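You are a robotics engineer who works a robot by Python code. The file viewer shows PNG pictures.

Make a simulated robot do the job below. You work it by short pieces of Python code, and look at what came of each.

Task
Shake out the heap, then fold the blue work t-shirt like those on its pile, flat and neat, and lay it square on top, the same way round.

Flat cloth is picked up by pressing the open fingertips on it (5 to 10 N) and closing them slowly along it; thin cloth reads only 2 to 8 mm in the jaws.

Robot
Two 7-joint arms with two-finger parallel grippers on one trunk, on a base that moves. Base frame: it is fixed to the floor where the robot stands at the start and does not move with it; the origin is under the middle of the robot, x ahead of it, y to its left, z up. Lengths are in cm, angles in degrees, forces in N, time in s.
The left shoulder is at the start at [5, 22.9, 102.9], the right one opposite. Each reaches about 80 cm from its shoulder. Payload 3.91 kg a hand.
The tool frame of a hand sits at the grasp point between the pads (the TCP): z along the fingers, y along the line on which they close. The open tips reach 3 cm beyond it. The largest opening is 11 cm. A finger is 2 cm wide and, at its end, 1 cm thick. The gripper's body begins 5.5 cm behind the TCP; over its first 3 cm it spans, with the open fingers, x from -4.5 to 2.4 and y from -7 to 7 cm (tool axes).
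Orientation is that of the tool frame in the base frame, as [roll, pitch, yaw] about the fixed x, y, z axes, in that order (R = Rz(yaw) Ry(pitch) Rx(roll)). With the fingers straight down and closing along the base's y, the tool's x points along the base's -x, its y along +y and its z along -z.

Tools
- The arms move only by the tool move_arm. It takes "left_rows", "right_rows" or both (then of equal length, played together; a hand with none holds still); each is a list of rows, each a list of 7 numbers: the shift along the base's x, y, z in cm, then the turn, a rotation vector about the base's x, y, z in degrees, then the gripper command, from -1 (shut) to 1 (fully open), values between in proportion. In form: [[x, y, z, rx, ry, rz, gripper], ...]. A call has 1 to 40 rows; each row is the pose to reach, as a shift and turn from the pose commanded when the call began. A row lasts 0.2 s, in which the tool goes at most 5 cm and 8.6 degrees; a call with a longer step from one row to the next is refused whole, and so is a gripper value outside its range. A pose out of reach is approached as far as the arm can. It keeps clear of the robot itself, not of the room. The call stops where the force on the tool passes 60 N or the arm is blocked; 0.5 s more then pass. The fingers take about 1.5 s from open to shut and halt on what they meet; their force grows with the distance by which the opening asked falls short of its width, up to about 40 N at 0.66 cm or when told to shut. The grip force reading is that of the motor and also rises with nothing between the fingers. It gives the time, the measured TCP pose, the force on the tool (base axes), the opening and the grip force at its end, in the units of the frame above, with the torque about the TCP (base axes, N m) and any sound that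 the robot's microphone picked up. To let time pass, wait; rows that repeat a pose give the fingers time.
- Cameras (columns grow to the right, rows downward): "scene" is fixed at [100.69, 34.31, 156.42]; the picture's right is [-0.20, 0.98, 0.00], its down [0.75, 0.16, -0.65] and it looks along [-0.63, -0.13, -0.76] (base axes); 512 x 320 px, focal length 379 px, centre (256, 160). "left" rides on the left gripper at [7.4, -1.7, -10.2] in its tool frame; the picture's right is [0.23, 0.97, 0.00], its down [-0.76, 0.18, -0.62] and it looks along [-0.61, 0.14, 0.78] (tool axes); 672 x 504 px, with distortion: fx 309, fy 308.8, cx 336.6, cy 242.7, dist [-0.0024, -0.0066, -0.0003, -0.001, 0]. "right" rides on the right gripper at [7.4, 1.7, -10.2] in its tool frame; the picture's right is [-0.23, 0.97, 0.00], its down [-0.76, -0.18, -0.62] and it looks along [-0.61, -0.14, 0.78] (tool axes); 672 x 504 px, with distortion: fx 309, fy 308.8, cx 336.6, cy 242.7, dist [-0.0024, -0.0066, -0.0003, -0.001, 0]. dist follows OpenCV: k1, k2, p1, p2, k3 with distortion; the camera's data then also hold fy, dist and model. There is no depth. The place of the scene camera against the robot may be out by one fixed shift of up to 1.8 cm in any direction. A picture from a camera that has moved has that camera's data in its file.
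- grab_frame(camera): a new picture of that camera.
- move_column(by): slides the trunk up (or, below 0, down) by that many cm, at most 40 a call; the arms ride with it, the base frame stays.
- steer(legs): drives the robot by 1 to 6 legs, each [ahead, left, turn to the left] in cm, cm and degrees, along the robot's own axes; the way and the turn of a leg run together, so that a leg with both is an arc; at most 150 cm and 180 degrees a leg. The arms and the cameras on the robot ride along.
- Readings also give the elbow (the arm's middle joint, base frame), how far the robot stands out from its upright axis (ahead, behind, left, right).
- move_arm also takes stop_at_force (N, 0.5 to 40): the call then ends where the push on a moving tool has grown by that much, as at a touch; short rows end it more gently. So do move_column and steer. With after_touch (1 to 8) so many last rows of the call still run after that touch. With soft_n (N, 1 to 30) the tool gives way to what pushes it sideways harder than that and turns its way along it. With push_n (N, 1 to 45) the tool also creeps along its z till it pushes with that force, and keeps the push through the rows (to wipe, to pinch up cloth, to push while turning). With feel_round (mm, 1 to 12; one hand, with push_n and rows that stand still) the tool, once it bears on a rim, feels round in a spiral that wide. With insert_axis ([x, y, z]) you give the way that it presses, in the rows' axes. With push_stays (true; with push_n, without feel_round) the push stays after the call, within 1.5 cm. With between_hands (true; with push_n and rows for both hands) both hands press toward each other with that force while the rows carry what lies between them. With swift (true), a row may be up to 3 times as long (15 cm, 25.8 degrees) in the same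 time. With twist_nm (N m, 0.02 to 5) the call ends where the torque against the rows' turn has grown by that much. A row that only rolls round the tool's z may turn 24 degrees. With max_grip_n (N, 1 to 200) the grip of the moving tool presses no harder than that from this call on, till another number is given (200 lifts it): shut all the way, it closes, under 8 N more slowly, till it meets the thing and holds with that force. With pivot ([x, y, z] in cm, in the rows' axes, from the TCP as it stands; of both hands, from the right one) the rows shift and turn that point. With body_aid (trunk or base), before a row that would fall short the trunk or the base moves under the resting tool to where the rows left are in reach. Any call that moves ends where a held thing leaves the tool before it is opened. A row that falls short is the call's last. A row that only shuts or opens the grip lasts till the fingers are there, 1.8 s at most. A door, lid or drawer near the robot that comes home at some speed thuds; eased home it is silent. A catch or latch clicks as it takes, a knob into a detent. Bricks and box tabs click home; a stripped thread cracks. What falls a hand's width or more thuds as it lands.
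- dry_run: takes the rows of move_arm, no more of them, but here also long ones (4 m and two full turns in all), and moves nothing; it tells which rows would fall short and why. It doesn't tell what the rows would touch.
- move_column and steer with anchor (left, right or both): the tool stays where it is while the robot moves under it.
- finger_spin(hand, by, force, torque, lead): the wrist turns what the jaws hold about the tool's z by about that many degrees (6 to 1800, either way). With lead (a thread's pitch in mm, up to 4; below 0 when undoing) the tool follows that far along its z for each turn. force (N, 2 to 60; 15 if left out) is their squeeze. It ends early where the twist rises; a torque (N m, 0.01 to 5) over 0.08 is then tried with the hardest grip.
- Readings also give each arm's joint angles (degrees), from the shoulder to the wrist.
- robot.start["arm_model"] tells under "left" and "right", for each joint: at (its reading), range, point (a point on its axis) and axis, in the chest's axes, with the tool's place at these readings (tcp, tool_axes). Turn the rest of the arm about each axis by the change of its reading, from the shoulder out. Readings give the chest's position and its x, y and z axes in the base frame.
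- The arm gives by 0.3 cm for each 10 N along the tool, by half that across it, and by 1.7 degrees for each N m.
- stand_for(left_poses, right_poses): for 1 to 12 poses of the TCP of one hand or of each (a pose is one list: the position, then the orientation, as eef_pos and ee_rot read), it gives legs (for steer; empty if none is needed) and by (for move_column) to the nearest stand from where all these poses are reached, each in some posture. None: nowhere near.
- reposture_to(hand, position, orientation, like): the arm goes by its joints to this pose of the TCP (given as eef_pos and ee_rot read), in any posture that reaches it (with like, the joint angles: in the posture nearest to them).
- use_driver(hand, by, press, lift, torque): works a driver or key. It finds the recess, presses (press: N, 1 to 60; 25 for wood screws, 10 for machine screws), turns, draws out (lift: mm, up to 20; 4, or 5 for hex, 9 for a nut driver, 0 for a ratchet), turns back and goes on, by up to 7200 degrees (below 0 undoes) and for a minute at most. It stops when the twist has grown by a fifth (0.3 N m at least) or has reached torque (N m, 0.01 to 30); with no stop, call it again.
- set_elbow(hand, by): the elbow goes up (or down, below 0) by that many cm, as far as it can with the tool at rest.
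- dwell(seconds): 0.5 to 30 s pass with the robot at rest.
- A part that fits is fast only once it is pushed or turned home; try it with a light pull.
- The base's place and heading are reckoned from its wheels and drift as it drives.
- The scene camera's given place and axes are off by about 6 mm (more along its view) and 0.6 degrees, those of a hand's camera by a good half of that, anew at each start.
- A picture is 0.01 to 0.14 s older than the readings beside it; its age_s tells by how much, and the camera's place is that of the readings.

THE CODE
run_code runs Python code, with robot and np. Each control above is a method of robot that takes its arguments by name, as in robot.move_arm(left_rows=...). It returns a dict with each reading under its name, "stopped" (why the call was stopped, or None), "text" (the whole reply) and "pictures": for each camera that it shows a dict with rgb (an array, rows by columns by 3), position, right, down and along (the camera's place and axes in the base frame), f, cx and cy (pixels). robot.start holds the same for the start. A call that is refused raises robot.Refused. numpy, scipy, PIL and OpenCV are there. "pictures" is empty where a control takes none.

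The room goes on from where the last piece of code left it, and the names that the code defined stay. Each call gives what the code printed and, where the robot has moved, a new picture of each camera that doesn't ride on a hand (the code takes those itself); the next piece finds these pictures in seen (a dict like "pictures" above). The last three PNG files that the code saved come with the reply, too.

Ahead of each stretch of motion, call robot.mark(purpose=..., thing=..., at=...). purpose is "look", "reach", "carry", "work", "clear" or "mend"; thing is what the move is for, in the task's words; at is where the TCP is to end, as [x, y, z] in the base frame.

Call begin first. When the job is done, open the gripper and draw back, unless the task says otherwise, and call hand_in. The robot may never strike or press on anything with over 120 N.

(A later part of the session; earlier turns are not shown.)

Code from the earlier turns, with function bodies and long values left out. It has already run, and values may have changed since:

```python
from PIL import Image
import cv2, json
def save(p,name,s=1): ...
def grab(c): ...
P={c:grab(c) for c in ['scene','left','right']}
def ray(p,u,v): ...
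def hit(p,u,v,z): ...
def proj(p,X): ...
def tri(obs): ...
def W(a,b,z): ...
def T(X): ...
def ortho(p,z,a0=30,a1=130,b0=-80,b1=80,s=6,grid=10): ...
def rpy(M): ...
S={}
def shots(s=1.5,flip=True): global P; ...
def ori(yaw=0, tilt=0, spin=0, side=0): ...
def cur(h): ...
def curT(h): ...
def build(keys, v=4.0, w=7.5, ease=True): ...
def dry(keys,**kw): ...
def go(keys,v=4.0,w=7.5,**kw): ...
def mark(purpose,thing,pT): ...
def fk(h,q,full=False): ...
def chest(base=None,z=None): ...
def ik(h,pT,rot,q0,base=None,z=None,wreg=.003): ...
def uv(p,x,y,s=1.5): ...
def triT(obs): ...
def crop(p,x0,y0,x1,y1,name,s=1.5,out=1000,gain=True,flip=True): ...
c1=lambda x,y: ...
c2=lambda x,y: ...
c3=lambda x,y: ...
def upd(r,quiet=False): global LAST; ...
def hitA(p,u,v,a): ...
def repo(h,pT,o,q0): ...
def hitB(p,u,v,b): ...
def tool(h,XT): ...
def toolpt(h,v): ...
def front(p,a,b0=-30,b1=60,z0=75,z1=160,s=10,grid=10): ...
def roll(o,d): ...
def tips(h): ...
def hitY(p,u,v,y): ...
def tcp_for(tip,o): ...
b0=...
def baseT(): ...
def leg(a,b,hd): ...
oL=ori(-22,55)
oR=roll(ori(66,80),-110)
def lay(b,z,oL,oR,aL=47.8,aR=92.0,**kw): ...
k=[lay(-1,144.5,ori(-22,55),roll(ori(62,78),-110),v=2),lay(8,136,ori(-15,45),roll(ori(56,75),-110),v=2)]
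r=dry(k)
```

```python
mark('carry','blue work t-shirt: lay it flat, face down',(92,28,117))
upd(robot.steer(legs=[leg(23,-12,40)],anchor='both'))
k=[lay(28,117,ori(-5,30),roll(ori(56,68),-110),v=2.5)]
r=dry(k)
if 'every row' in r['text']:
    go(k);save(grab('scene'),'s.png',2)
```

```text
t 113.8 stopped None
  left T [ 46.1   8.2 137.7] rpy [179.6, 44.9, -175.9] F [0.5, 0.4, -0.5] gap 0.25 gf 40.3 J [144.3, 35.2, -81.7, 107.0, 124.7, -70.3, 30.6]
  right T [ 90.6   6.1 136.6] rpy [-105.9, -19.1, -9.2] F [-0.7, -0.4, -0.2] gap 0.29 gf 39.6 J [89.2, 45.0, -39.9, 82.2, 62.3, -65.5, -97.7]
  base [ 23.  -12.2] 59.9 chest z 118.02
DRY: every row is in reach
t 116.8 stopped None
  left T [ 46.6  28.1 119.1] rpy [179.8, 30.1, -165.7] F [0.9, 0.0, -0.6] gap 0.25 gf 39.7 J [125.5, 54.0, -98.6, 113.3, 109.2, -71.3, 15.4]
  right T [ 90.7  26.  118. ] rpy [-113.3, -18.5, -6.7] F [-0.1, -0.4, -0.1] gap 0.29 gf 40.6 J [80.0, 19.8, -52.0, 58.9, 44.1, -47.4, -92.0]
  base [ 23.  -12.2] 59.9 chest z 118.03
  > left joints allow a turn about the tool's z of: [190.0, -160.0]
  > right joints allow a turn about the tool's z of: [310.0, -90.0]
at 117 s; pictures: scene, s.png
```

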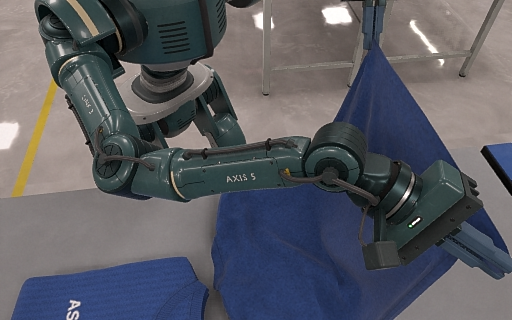

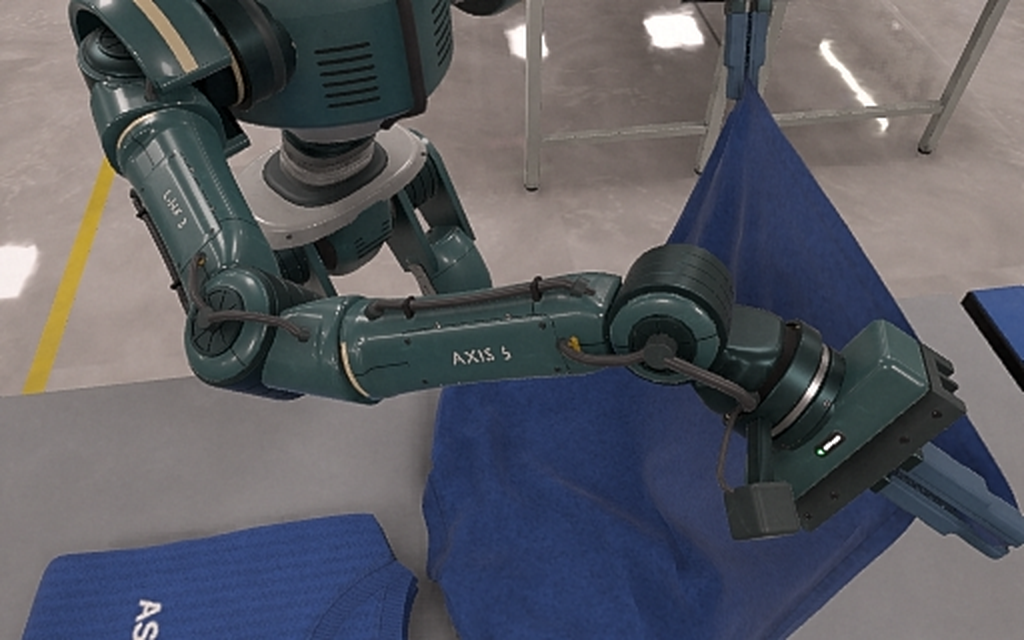

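```python
mark('carry','blue work t-shirt: lay it flat, face down',(92,54,90))
upd(robot.steer(legs=[leg(23.5,17,40)],anchor='both'))
k=[lay(54,90,ori(0,10),roll(ori(56,52),-110),v=2.5)]
r=dry(k)
if 'every row' in r['text']:
    go(k);shots();save(P['scene'],'s.png',2)
```

```text
t 122.9 stopped None
  left T [ 47.   28.2 119.2] rpy [179.9, 30.1, -166.5] F [0.8, 0.5, -0.5] gap 0.25 gf 39.8 J [139.0, 21.9, -90.5, 127.4, 110.2, -62.7, 64.3]
  right T [ 91.   25.7 118. ] rpy [-113.3, -18.3, -7.8] F [-0.5, -0.5, -0.3] gap 0.29 gf 40.1 J [61.2, 64.4, -39.6, 102.1, 64.4, -49.8, -92.3]
  base [23.6 13.8] 58.6 chest z 118.07
  > cut short: leg 1
DRY: every row is in reach
t 126.7 stopped None
  left T [47.4 54.  92.4] rpy [-179.9, 10.1, -160.4] F [0.5, 0.5, -0.1] gap 0.25 gf 40.2 J [107.2, 41.2, -125.0, 112.2, 88.4, -54.8, 29.7]
  right T [90.8 52.3 91.6] rpy [-129.6, -15.7, -2.3] F [-0.2, -0.5, -0.3] gap 0.29 gf 40.2 J [66.2, 8.6, -57.4, 34.8, 47.6, -33.9, -102.4]
  base [23.6 13.8] 58.6 chest z 118.17
  > left joints allow a turn about the tool's z of: [200.0, -140.0]
  > right joints allow a turn about the tool's z of: [320.0, -70.0]
at 127 s; pictures: scene, l.png, r.png, s.png
```

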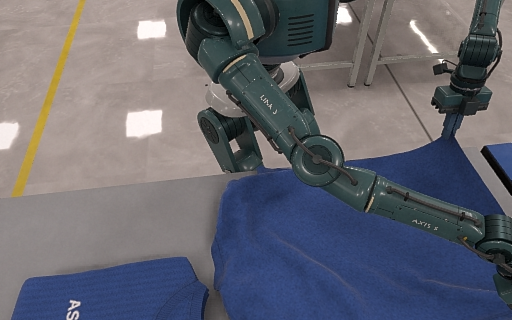

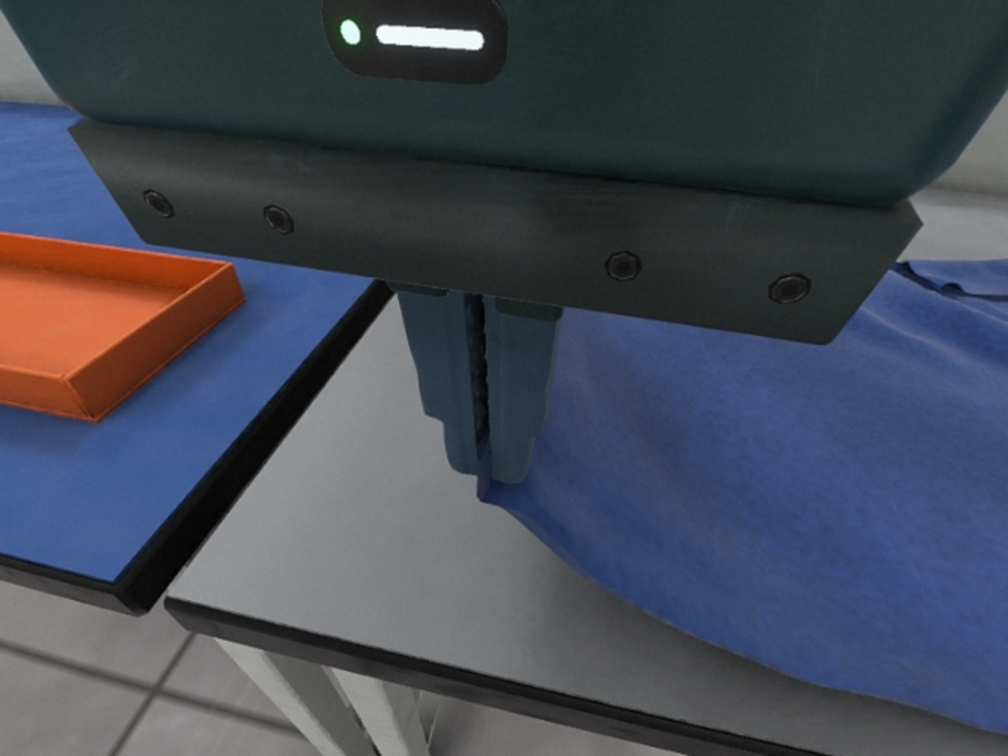

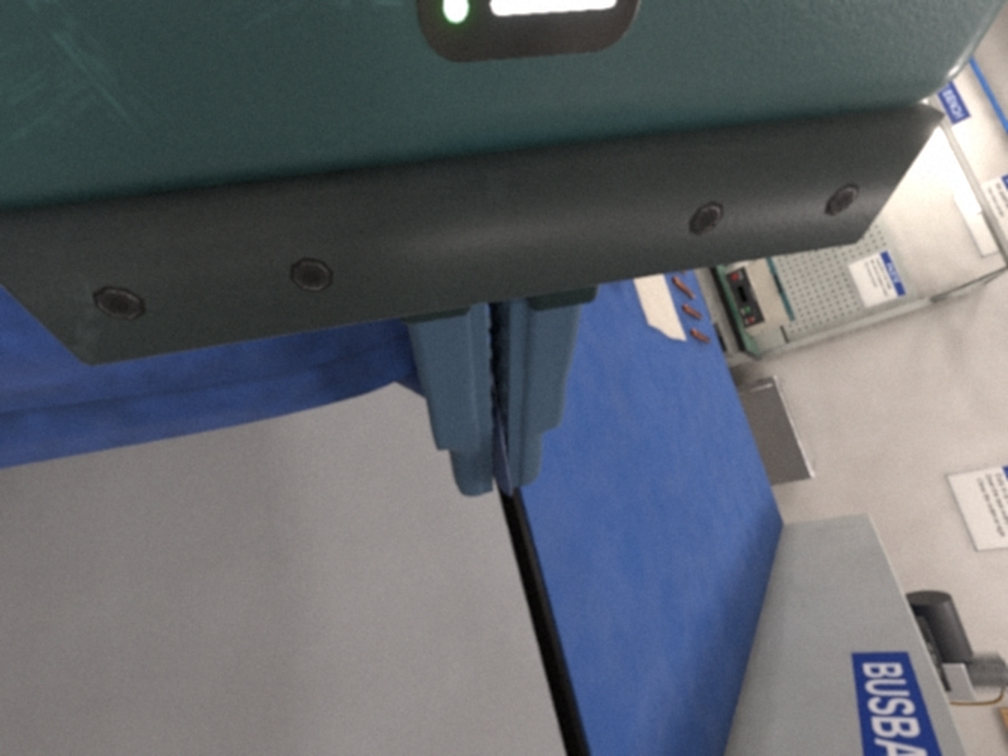

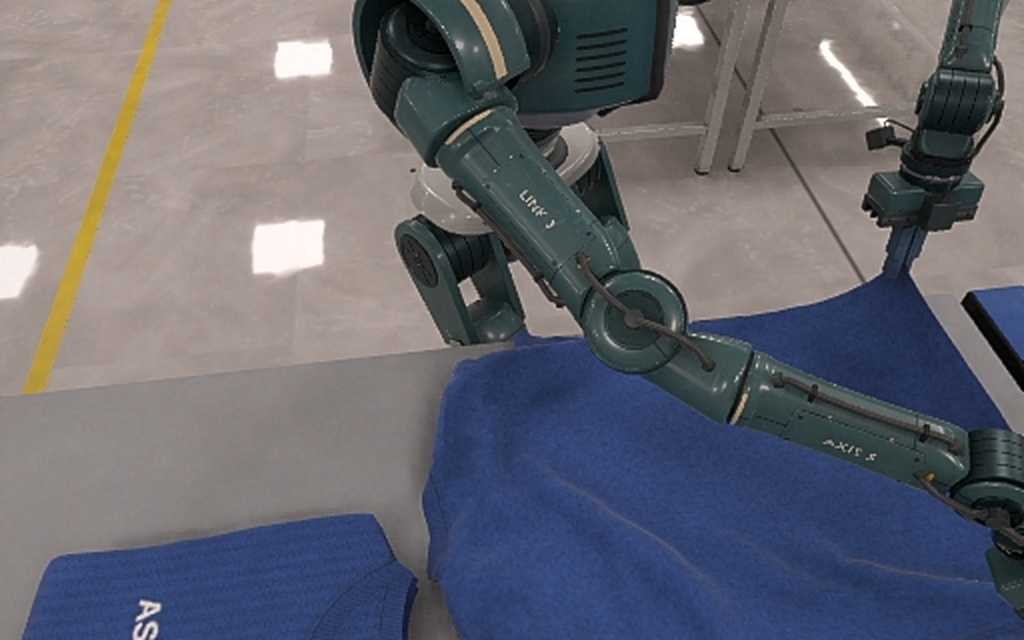

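```python
k=[lay(54.5,84,ori(0,5),roll(ori(56,50),-110),v=2.5)]
r=dry(k)
assert 'every row' in r['text']
mark('work','blue work t-shirt: lay it flat and smooth',(92,64,84))
go(k)
a0,b0,h0=baseT()
upd(robot.steer(legs=[leg(a0,b0+9.5,h0)]))
shots();save(P['scene'],'s.png',2)
```

```text
DRY: right hand would fall short: row 3 (row 3: the arm is stretched; short by 1.6 cm and 1.0 degrees; the last pose is in reach with the trunk moved by -5.0 cm; with body_aid the robot looks for a place from which the rows are in reach)
Traceback (most recent call last):
  File "code48", line 4, in <module>
    assert 'every row' in r['text']
           ^^^^^^^^^^^^^^^^^^^^^^^^
AssertionError
at 127 s; pictures: scene
```

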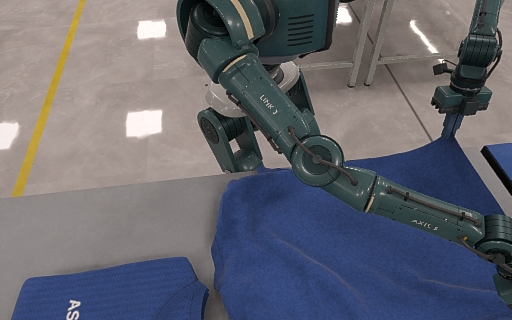

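```python
mark('work','blue work t-shirt: lay it flat and smooth',(92,64,84))
upd(robot.move_column(by=-6),True)
a0,b0,h0=baseT()
upd(robot.steer(legs=[leg(a0,b0+9.5,h0)]))
shots();save(P['scene'],'s.png',2);print(tips('left'),tips('right'))
```

```text
t 129.9 stopped None
  left T [47.6 63.4 86.4] rpy [-179.9, 10.1, -160.5] F [0.6, 0.4, -0.1] gap 0.25 gf 40.0 J [108.0, 41.0, -125.7, 112.3, 88.9, -54.3, 29.8]
  right T [91.  61.8 85.6] rpy [-129.7, -15.7, -2.4] F [0.3, -0.5, -0.2] gap 0.29 gf 40.4 J [66.4, 8.7, -57.7, 34.8, 47.9, -33.8, -102.3]
  base [23.4 23. ] 58.5 chest z 112.06
[48.01125776 63.40471048 83.9787458 ] [92.15141041 63.39393859 84.01265874]
at 130 s; pictures: scene, l.png, r.png, s.png
```

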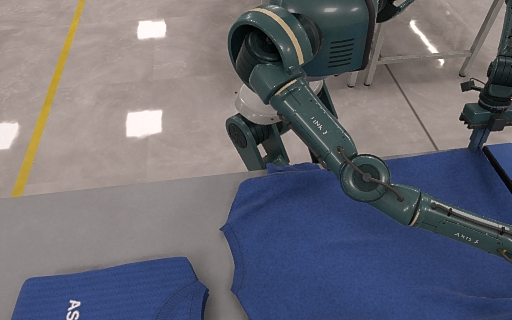

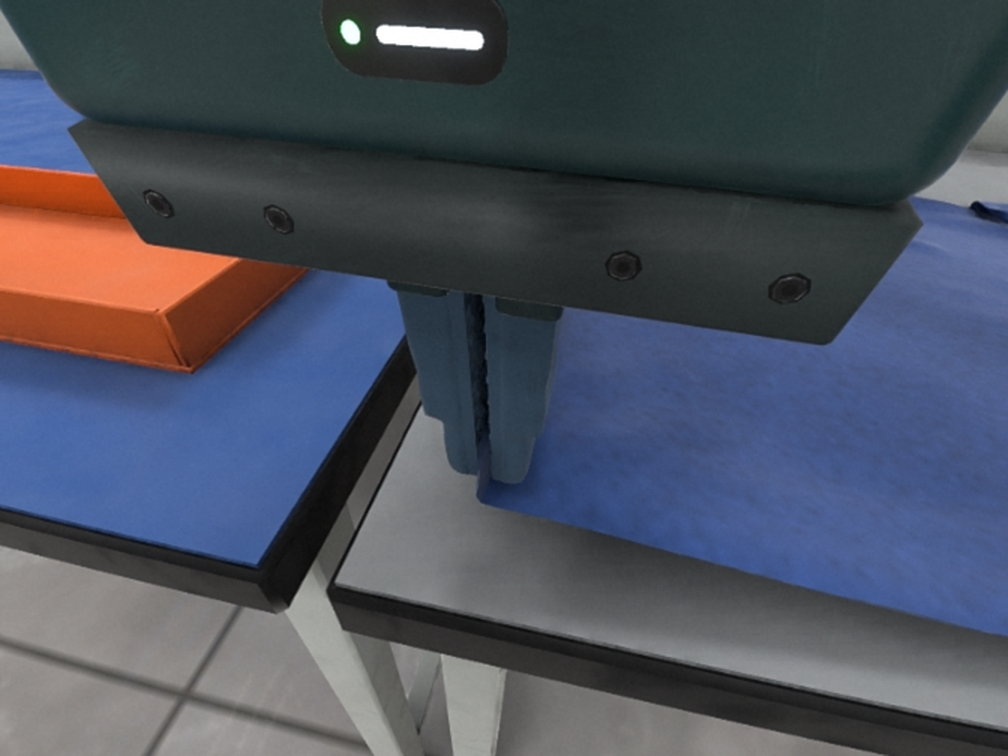

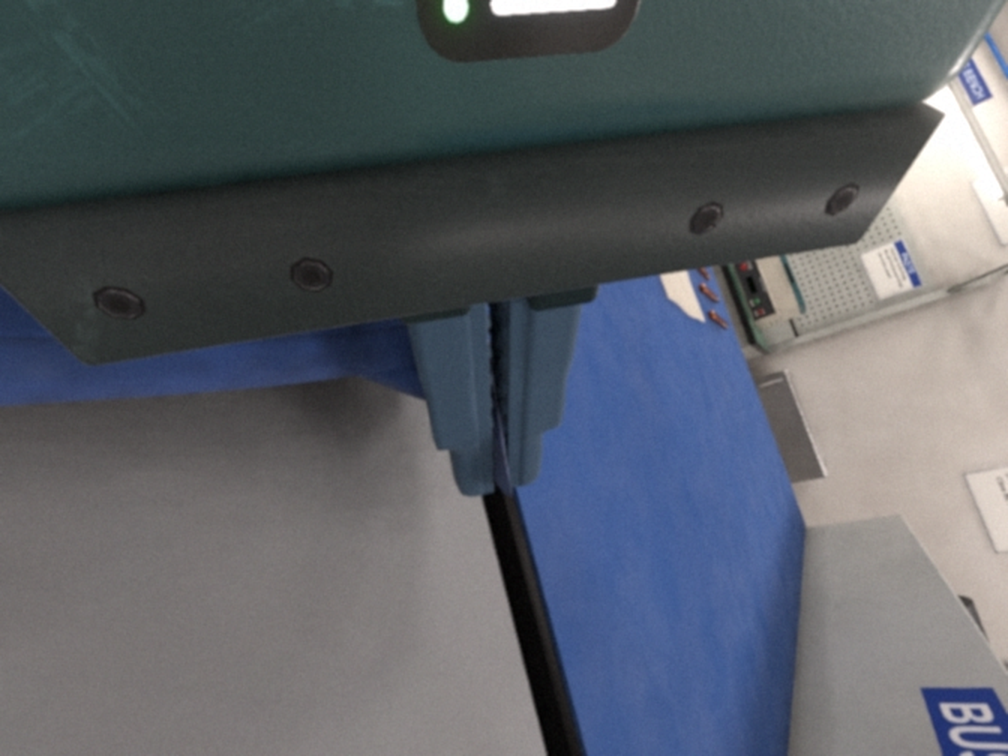

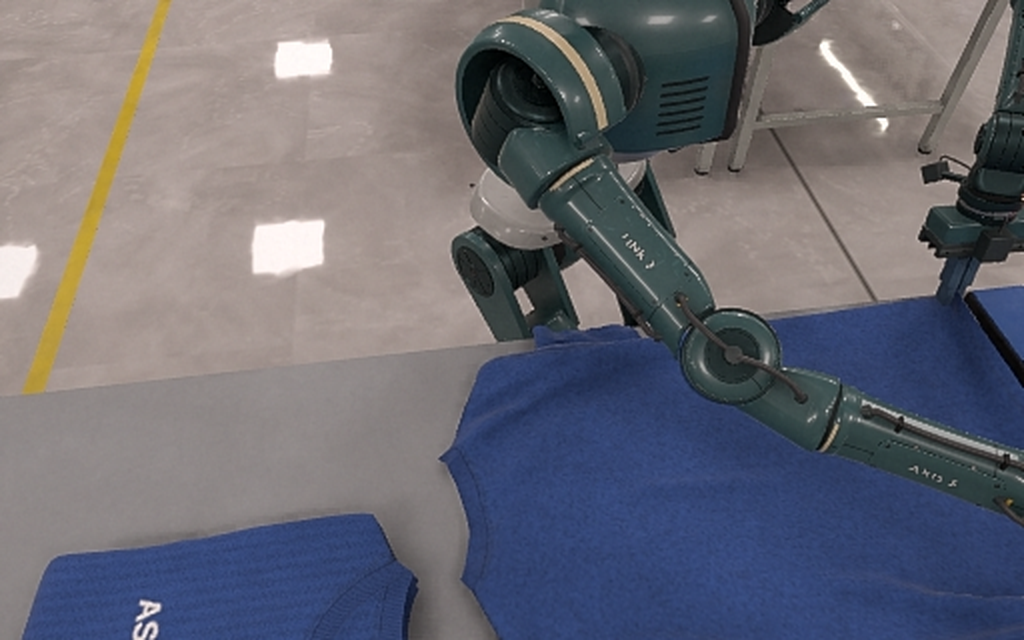

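```python
pl=curT('left');pr=curT('right')
k=[{'left':(pl+[0,0.8,-2.6],None,-1),'right':(pr+[0,0,-1.0],None,-1),'v':1.5},{'left':(None,None,-0.55),'right':(None,None,-0.6)},
   {'left':(pl+[0,1.5,2],None,-0.5),'right':(pr+[3.5,-1.2,0.5],None,-0.6),'v':1.5},{'left':(pl+[0,1.5,12],None,0),'right':(pr+[2,-3,11],None,0)}]
r=dry(k)
assert 'every row' in r['text']
mark('clear','blue work t-shirt',pr+[2,-3,11])
go(k)
shots();save(P['scene'],'s.png',2)
```

```text
DRY: every row is in reach
t 133.4 stopped None
  left T [47.6 64.9 98.4] rpy [-179.6, 10.2, -160.6] F [0.0, 0.2, -0.2] gap 5.54 gf 0.0 J [117.5, 46.1, -114.7, 111.1, 102.9, -70.0, 21.1]
  right T [93.  58.8 96.6] rpy [-129.6, -15.7, -2.4] F [0.3, 0.2, -0.3] gap 5.47 gf 0.1 J [72.6, 18.1, -55.5, 49.8, 50.5, -48.2, -100.2]
  base [23.4 23. ] 58.5 chest z 112.08
  > left joints allow a turn about the tool's z of: [190.0, -160.0]
  > right joints allow a turn about the tool's z of: [320.0, -80.0]
at 133 s; pictures: scene, l.png, r.png, s.png
```

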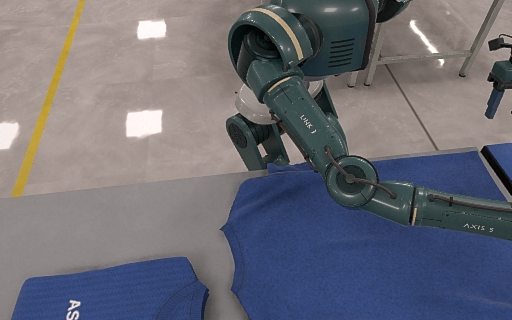

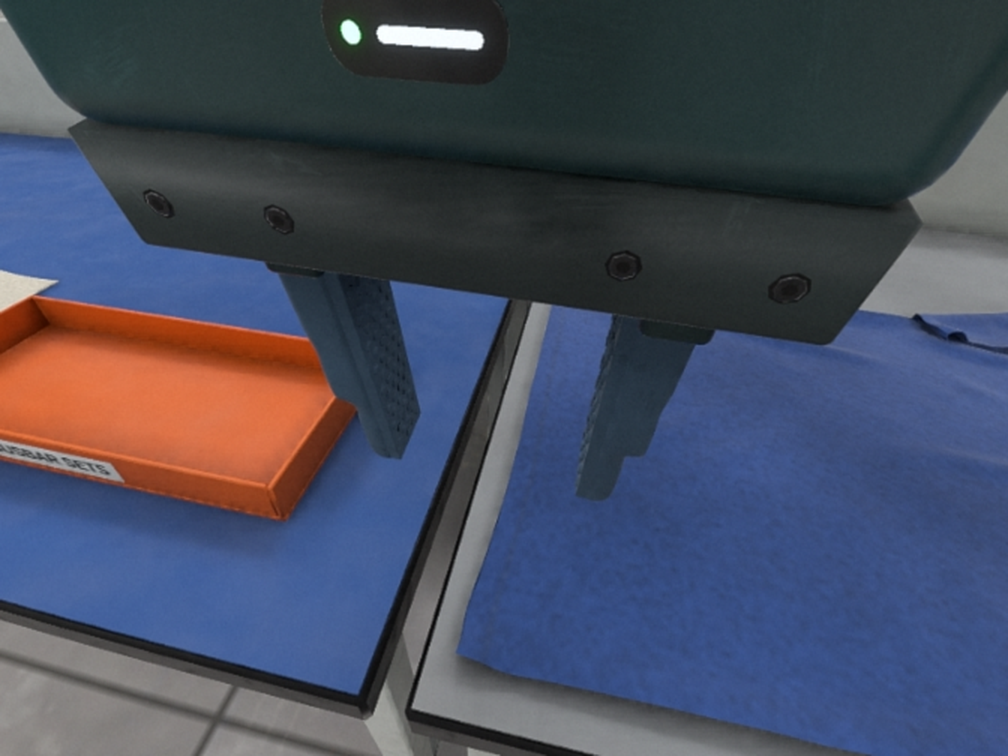

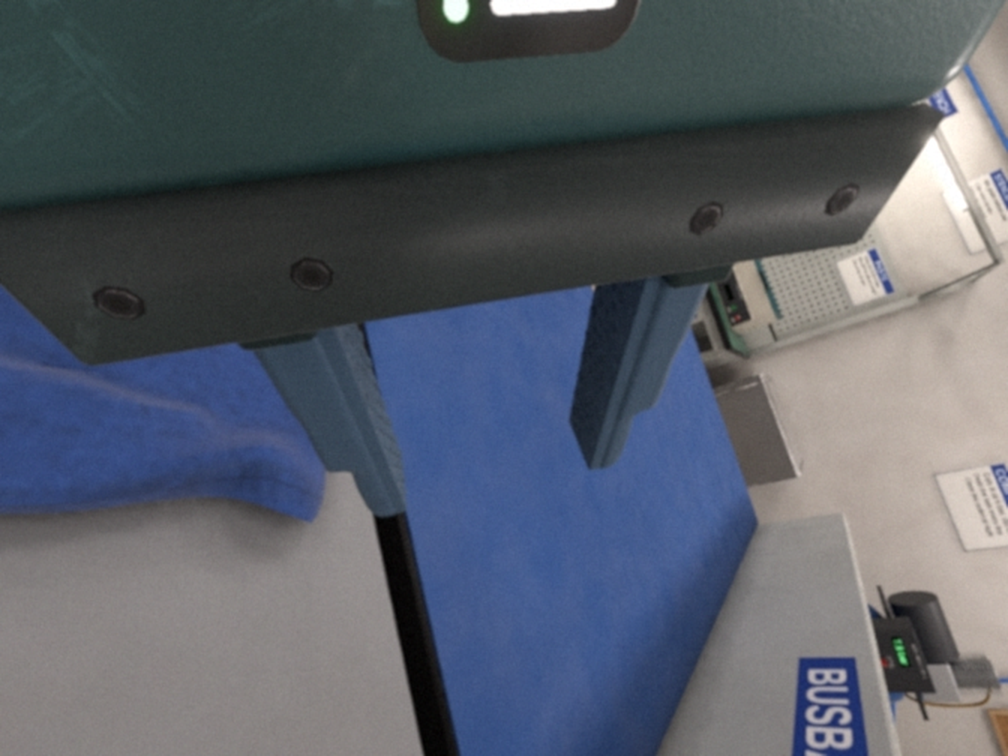

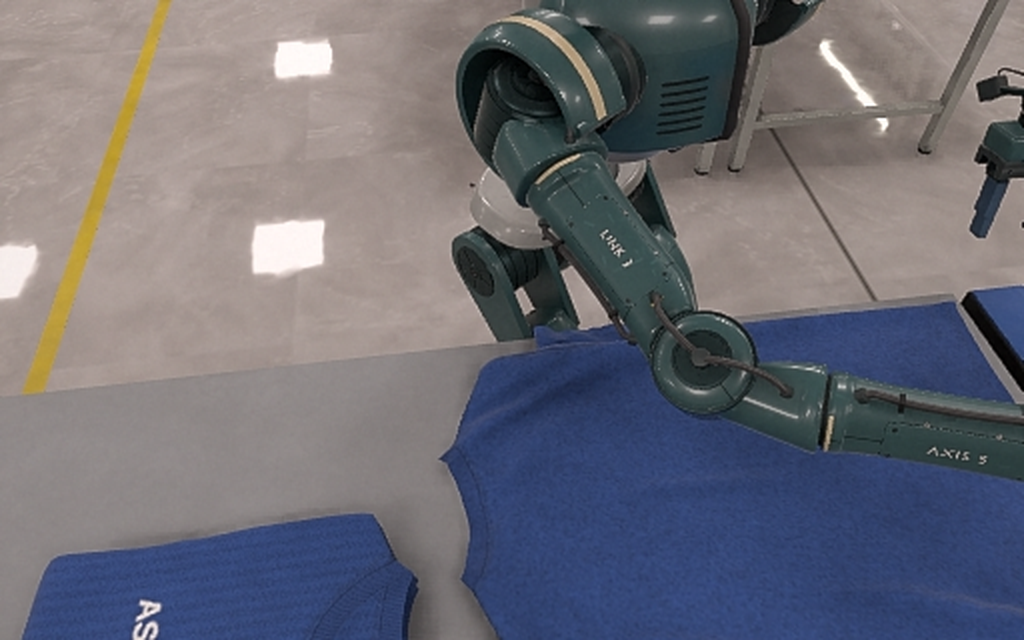

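```python
mark('reach','blue work t-shirt: near sleeve and hem corner',(62,10,118))
upd(robot.steer(legs=[leg(23,33,0)]))
k=[{'left':((62,54,116),ori(0,-3),0.3),'right':((62,10,118),ori(0,-3),0.3),'w':8.5}]
r=dry(k)
if 'every row' in r['text']:
    go(k);shots();P15=P
    Image.fromarray(ortho(P['scene'],80,a0=35,a1=115,b0=-20,b1=80,s=10,grid=5)).save('o1.png')
    Image.fromarray(ortho(P['left'],80,a0=35,a1=115,b0=-20,b1=80,s=10,grid=5)).save('o2.png')
    Image.fromarray(ortho(P['right'],80,a0=35,a1=115,b0=-20,b1=80,s=10,grid=5)).save('o3.png')
```

```text
t 135.7 stopped None
  left T [68.2 50.1 98.4] rpy [-179.6, 10.2, 159.8] F [0.3, 0.2, -0.2] gap 5.54 gf 0.1 J [117.5, 46.1, -114.7, 111.1, 102.9, -70.0, 21.1]
  right T [99.3 16.5 96.6] rpy [-129.6, -15.7, -41.9] F [0.2, -0.3, 0.2] gap 5.47 gf 0.2 J [72.5, 18.1, -55.5, 49.8, 50.5, -48.2, -100.2]
  base [23.3 33. ] 18.9 chest z 112.1
DRY: every row is in reach
t 139.4 stopped None
  left T [ 62.  54. 116.] rpy [-179.9, -2.9, -160.7] F [0.4, 0.3, 0.0] gap 7.2 gf 0.0 J [139.6, 45.4, -111.3, 102.0, 128.3, -100.4, 53.6]
  right T [ 62.  10. 118.] rpy [179.9, -2.9, -160.7] F [0.2, -0.2, 0.1] gap 7.02 gf 0.1 J [122.4, 48.3, -86.0, 98.6, 120.1, -115.0, 57.7]
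  base [23.3 33. ] 18.9 chest z 112.16
  > left joints allow a turn about the tool's z of: [230.0, -130.0]
  > right joints allow a turn about the tool's z of: [120.0, -230.0]
at 139 s; pictures: scene, o1.png, o2.png, o3.png
```

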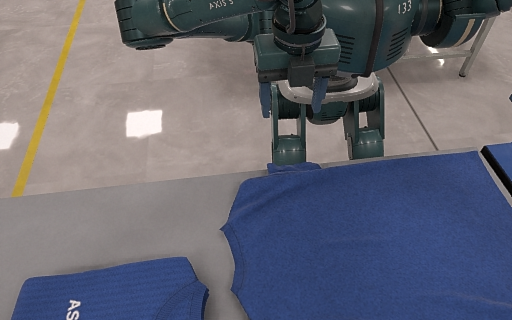

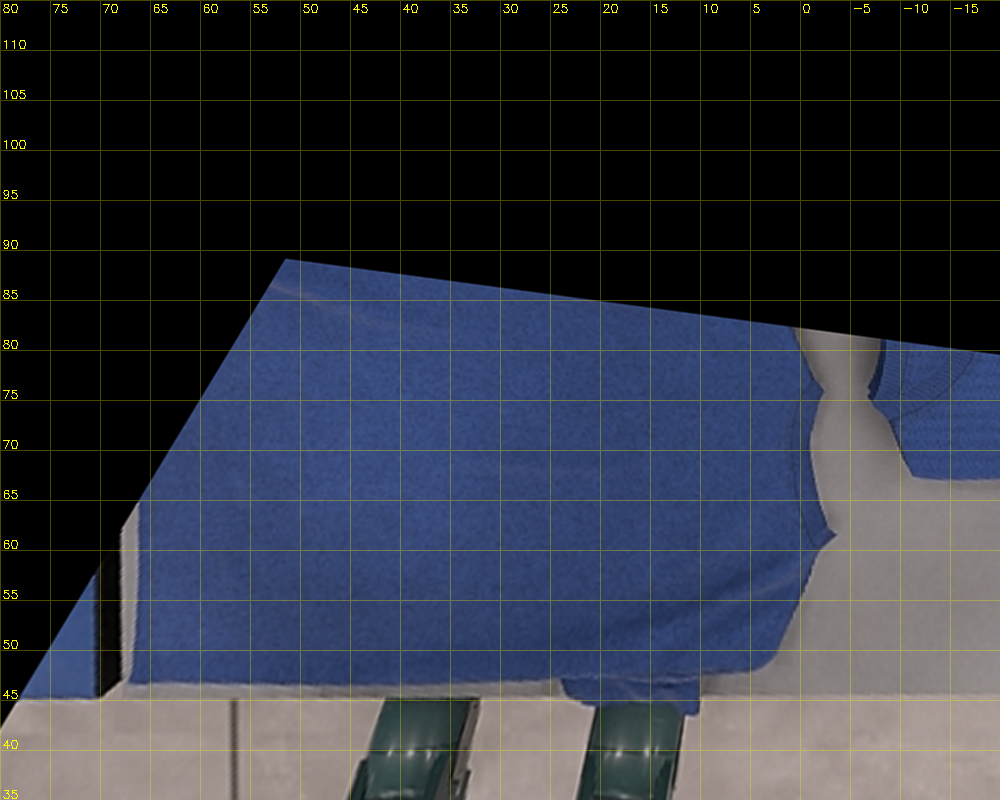

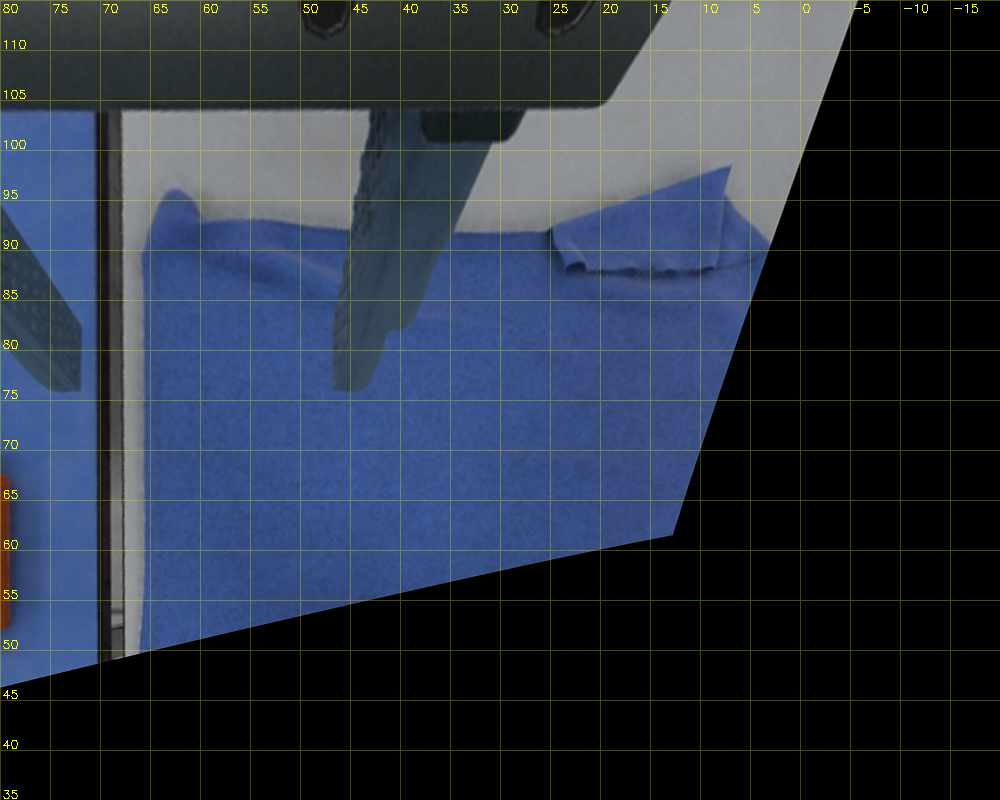

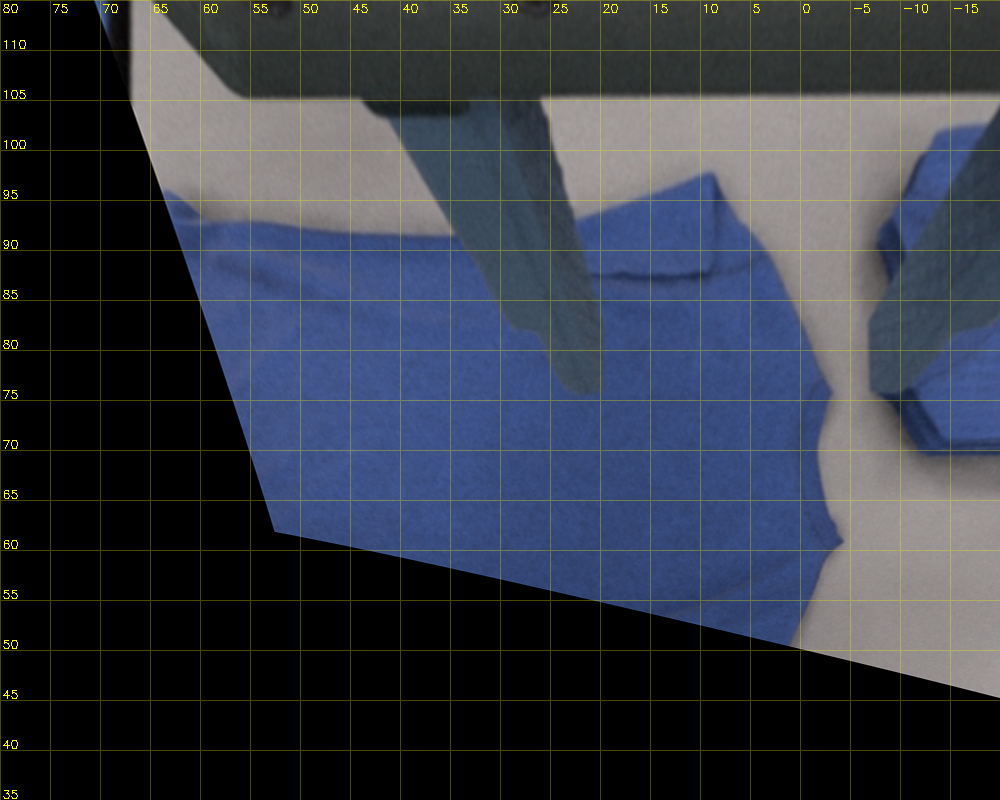

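```python
crop(P['scene'],210,145,350,245,'c1.png',s=1,flip=False,gain=True)
im=ortho(P['left'],80.5,a0=78,a1=104,b0=-2,b1=32,s=28,grid=2);Image.fromarray(np.clip(im*1.5,0,255).astype(np.uint8)).save('o2.png')
im=ortho(P['scene'],80,a0=38,a1=66,b0=-6,b1=30,s=26,grid=2);Image.fromarray(np.clip(im*1.5,0,255).astype(np.uint8)).save('o1.png')
```

```text
at 139 s; pictures: c1.png, o2.png, o1.png
```

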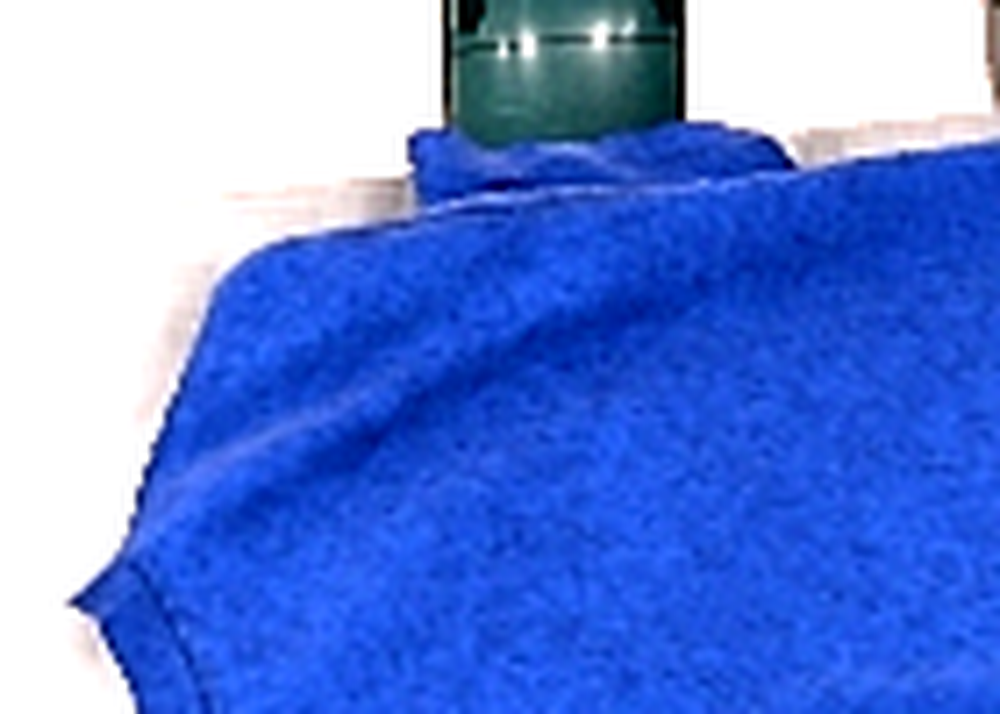

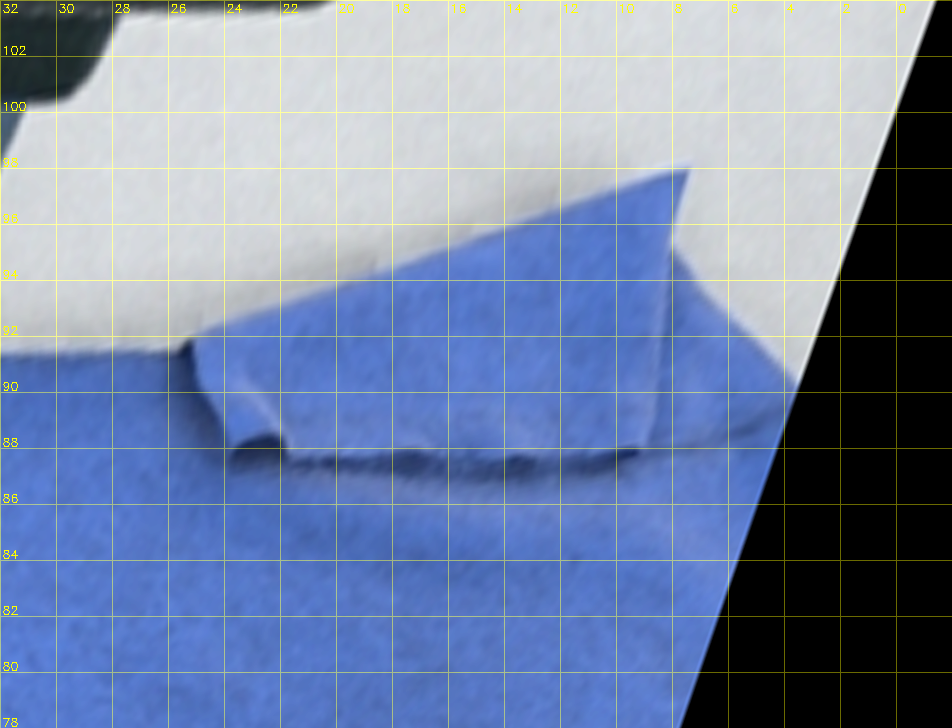

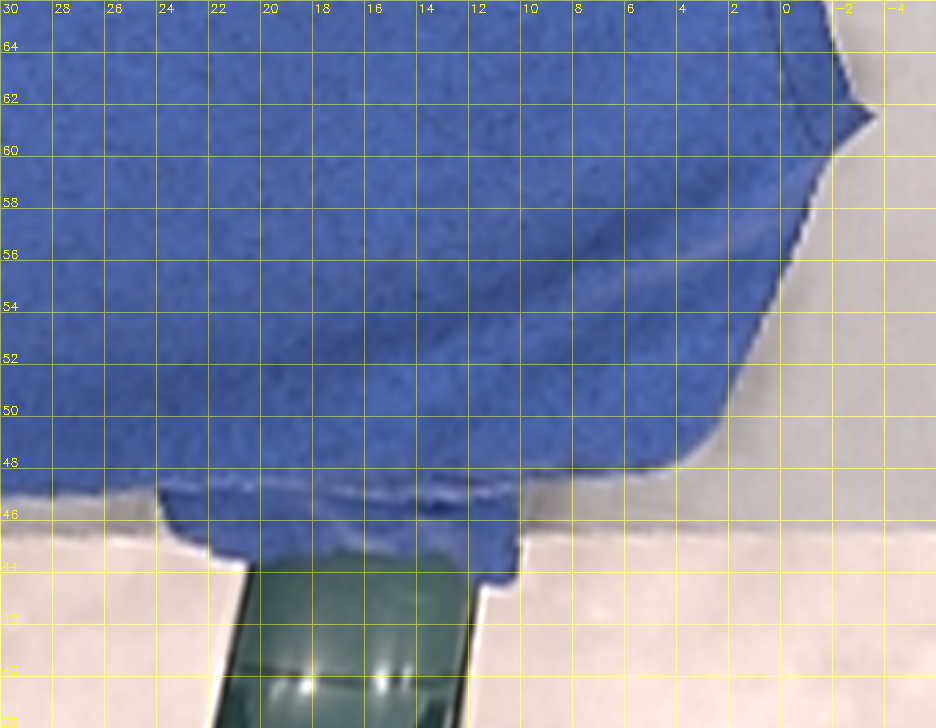

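```python
mark('reach','blue work t-shirt: far cuff and far hem corner',(89,12,93))
upd(robot.steer(legs=[leg(31,37,-3)]))
k=[{'left':((91,62.5,94),ori(0,0,-90),0.0),'right':((88,11.5,94),ori(0,0,90),0.0),'w':8.5}]
r=dry(k)
if 'every row' in r['text']:
    go(k);shots();P16=P
```

```text
t 140.8 stopped None
  left T [ 70.4  56.3 116. ] rpy [-179.9, -3.0, -163.3] F [0.4, 0.4, -0.3] gap 7.2 gf 0.0 J [139.5, 45.4, -111.3, 102.0, 128.3, -100.4, 53.6]
  right T [ 68.5  12.4 117.9] rpy [179.9, -3.0, -163.1] F [0.1, 0.0, 0.0] gap 7.02 gf 0.0 J [122.3, 48.3, -86.0, 98.5, 120.1, -115.1, 57.6]
  base [30.8 37.3] 16.5 chest z 112.11
DRY: every row is in reach
t 143.9 stopped None
  left T [91.  62.5 94.1] rpy [-179.8, 0.1, 109.2] F [0.3, 0.4, 0.1] gap 5.4 gf 0.1 J [100.8, 35.1, -109.5, 62.4, 104.3, -82.7, -62.4]
  right T [88.  11.4 94. ] rpy [179.9, 0.0, -70.8] F [0.1, 0.1, 0.0] gap 5.51 gf 0.3 J [95.7, 31.7, -98.8, 65.4, 96.8, -86.8, -59.6]
  base [30.9 37.3] 16.5 chest z 112.07
  > left joints allow a turn about the tool's z of: [110.0, -240.0]
  > right joints allow a turn about the tool's z of: [230.0, -110.0]
at 144 s; pictures: scene, l.png, r.png
```

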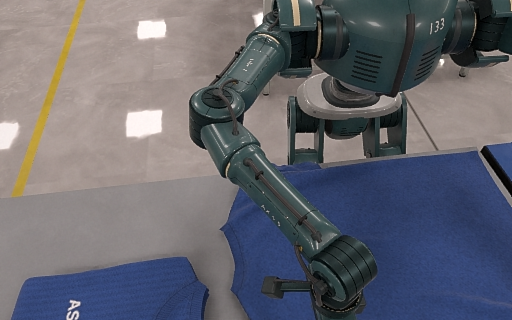

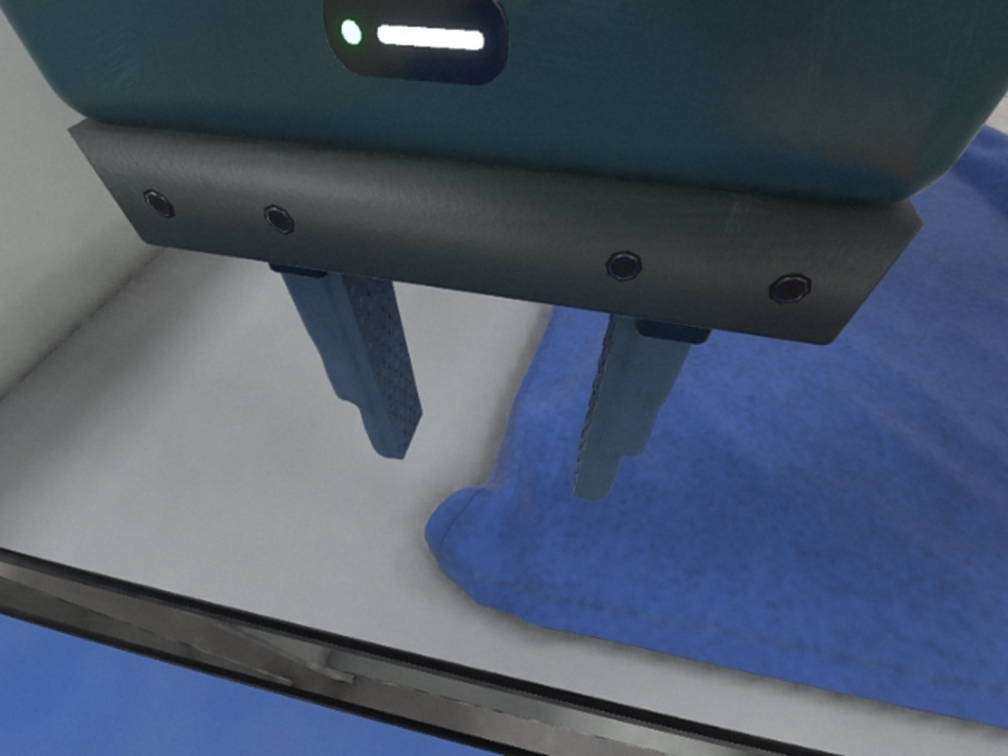

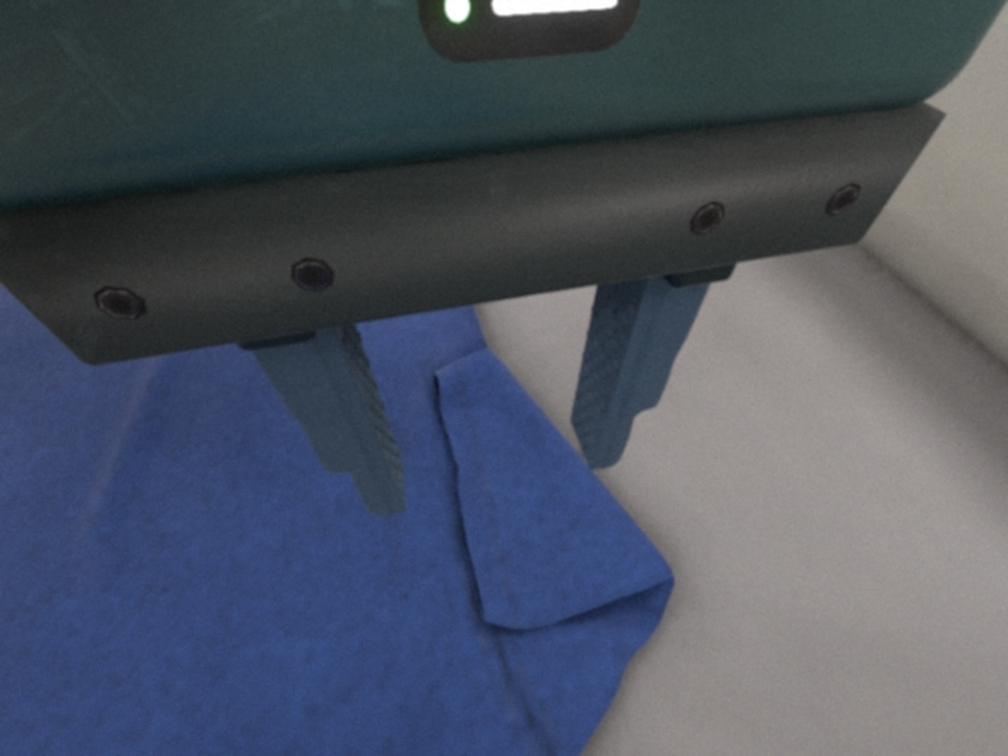

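```python
def o2p(p,a,b,z): 
    u=proj(p,W(a,b,z));return (p,float(u[0]),float(u[1]))
print('cuff top',triT([uv(P['right'],485,621),o2p(P15['left'],87.9,9.1,80.5),o2p(P15['right'],87.7,8.9,80)]))
print('fold tip',triT([uv(P['right'],674,578),o2p(P15['left'],98.0,7.4,80.5),o2p(P15['right'],97.7,8.8,80)]))
print('cuff low',triT([uv(P['right'],436,374),o2p(P15['left'],88.3,22.2,80.5)]))
print('armpit',triT([uv(P['right'],486,347),o2p(P15['left'],91.8,25.2,80.5)]))
print('hem tip',triT([uv(P['left'],426,535),o2p(P15['left'],96,62.5,80)]))
def O(p,z,a0,a1,b0,b1,name,grid=2,gain=1.5):
    s=int(1000/max(a1-a0,b1-b0));im=ortho(p,z,a0=a0,a1=a1,b0=b0,b1=b1,s=s,grid=0).astype(float)*gain
    im=np.clip(im,0,255).astype(np.uint8);ov=im.copy()
    for a in range(int(np.ceil(a0/grid)*grid),int(a1)+1,grid):
        r=int((a1-a)*s);cv2.line(ov,(0,r),(im.shape[1],r),(255,255,0),1)
    for b in range(int(np.ceil(b0/grid)*grid),int(b1)+1,grid):
        c=int((b1-b)*s);cv2.line(ov,(c,0),(c,im.shape[0]),(255,255,0),1)
    im=cv2.addWeighted(im,.8,ov,.2,0)
    for a in range(int(np.ceil(a0/grid)*grid),int(a1)+1,grid): cv2.putText(im,str(a),(2,int((a1-a)*s)-2),0,.45,(255,60,0),1)
    for b in range(int(np.ceil(b0/grid)*grid),int(b1)+1,grid): cv2.putText(im,str(b),(int((b1-b)*s)+2,12),0,.45,(255,60,0),1)
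    Image.fromarray(im).save(name)
O(P['left'],80,78,102,46,72,'o1.png');O(P['right'],80.5,76,102,0,28,'o2.png')
```

```text
cuff top (array([87.1,  9.2, 80.9]), [0.49, 0.58, 0.21])
fold tip (array([96.1,  8.8, 81.9]), [0.5, 0.49, 0.07])
cuff low (array([86.8, 23.3, 82.3]), [0.2, 0.2])
armpit (array([90.6, 25.8, 81.5]), [0.35, 0.35])
hem tip (array([94.9, 62.1, 81.3]), [0.12, 0.12])
at 144 s; pictures: o1.png, o2.png
```

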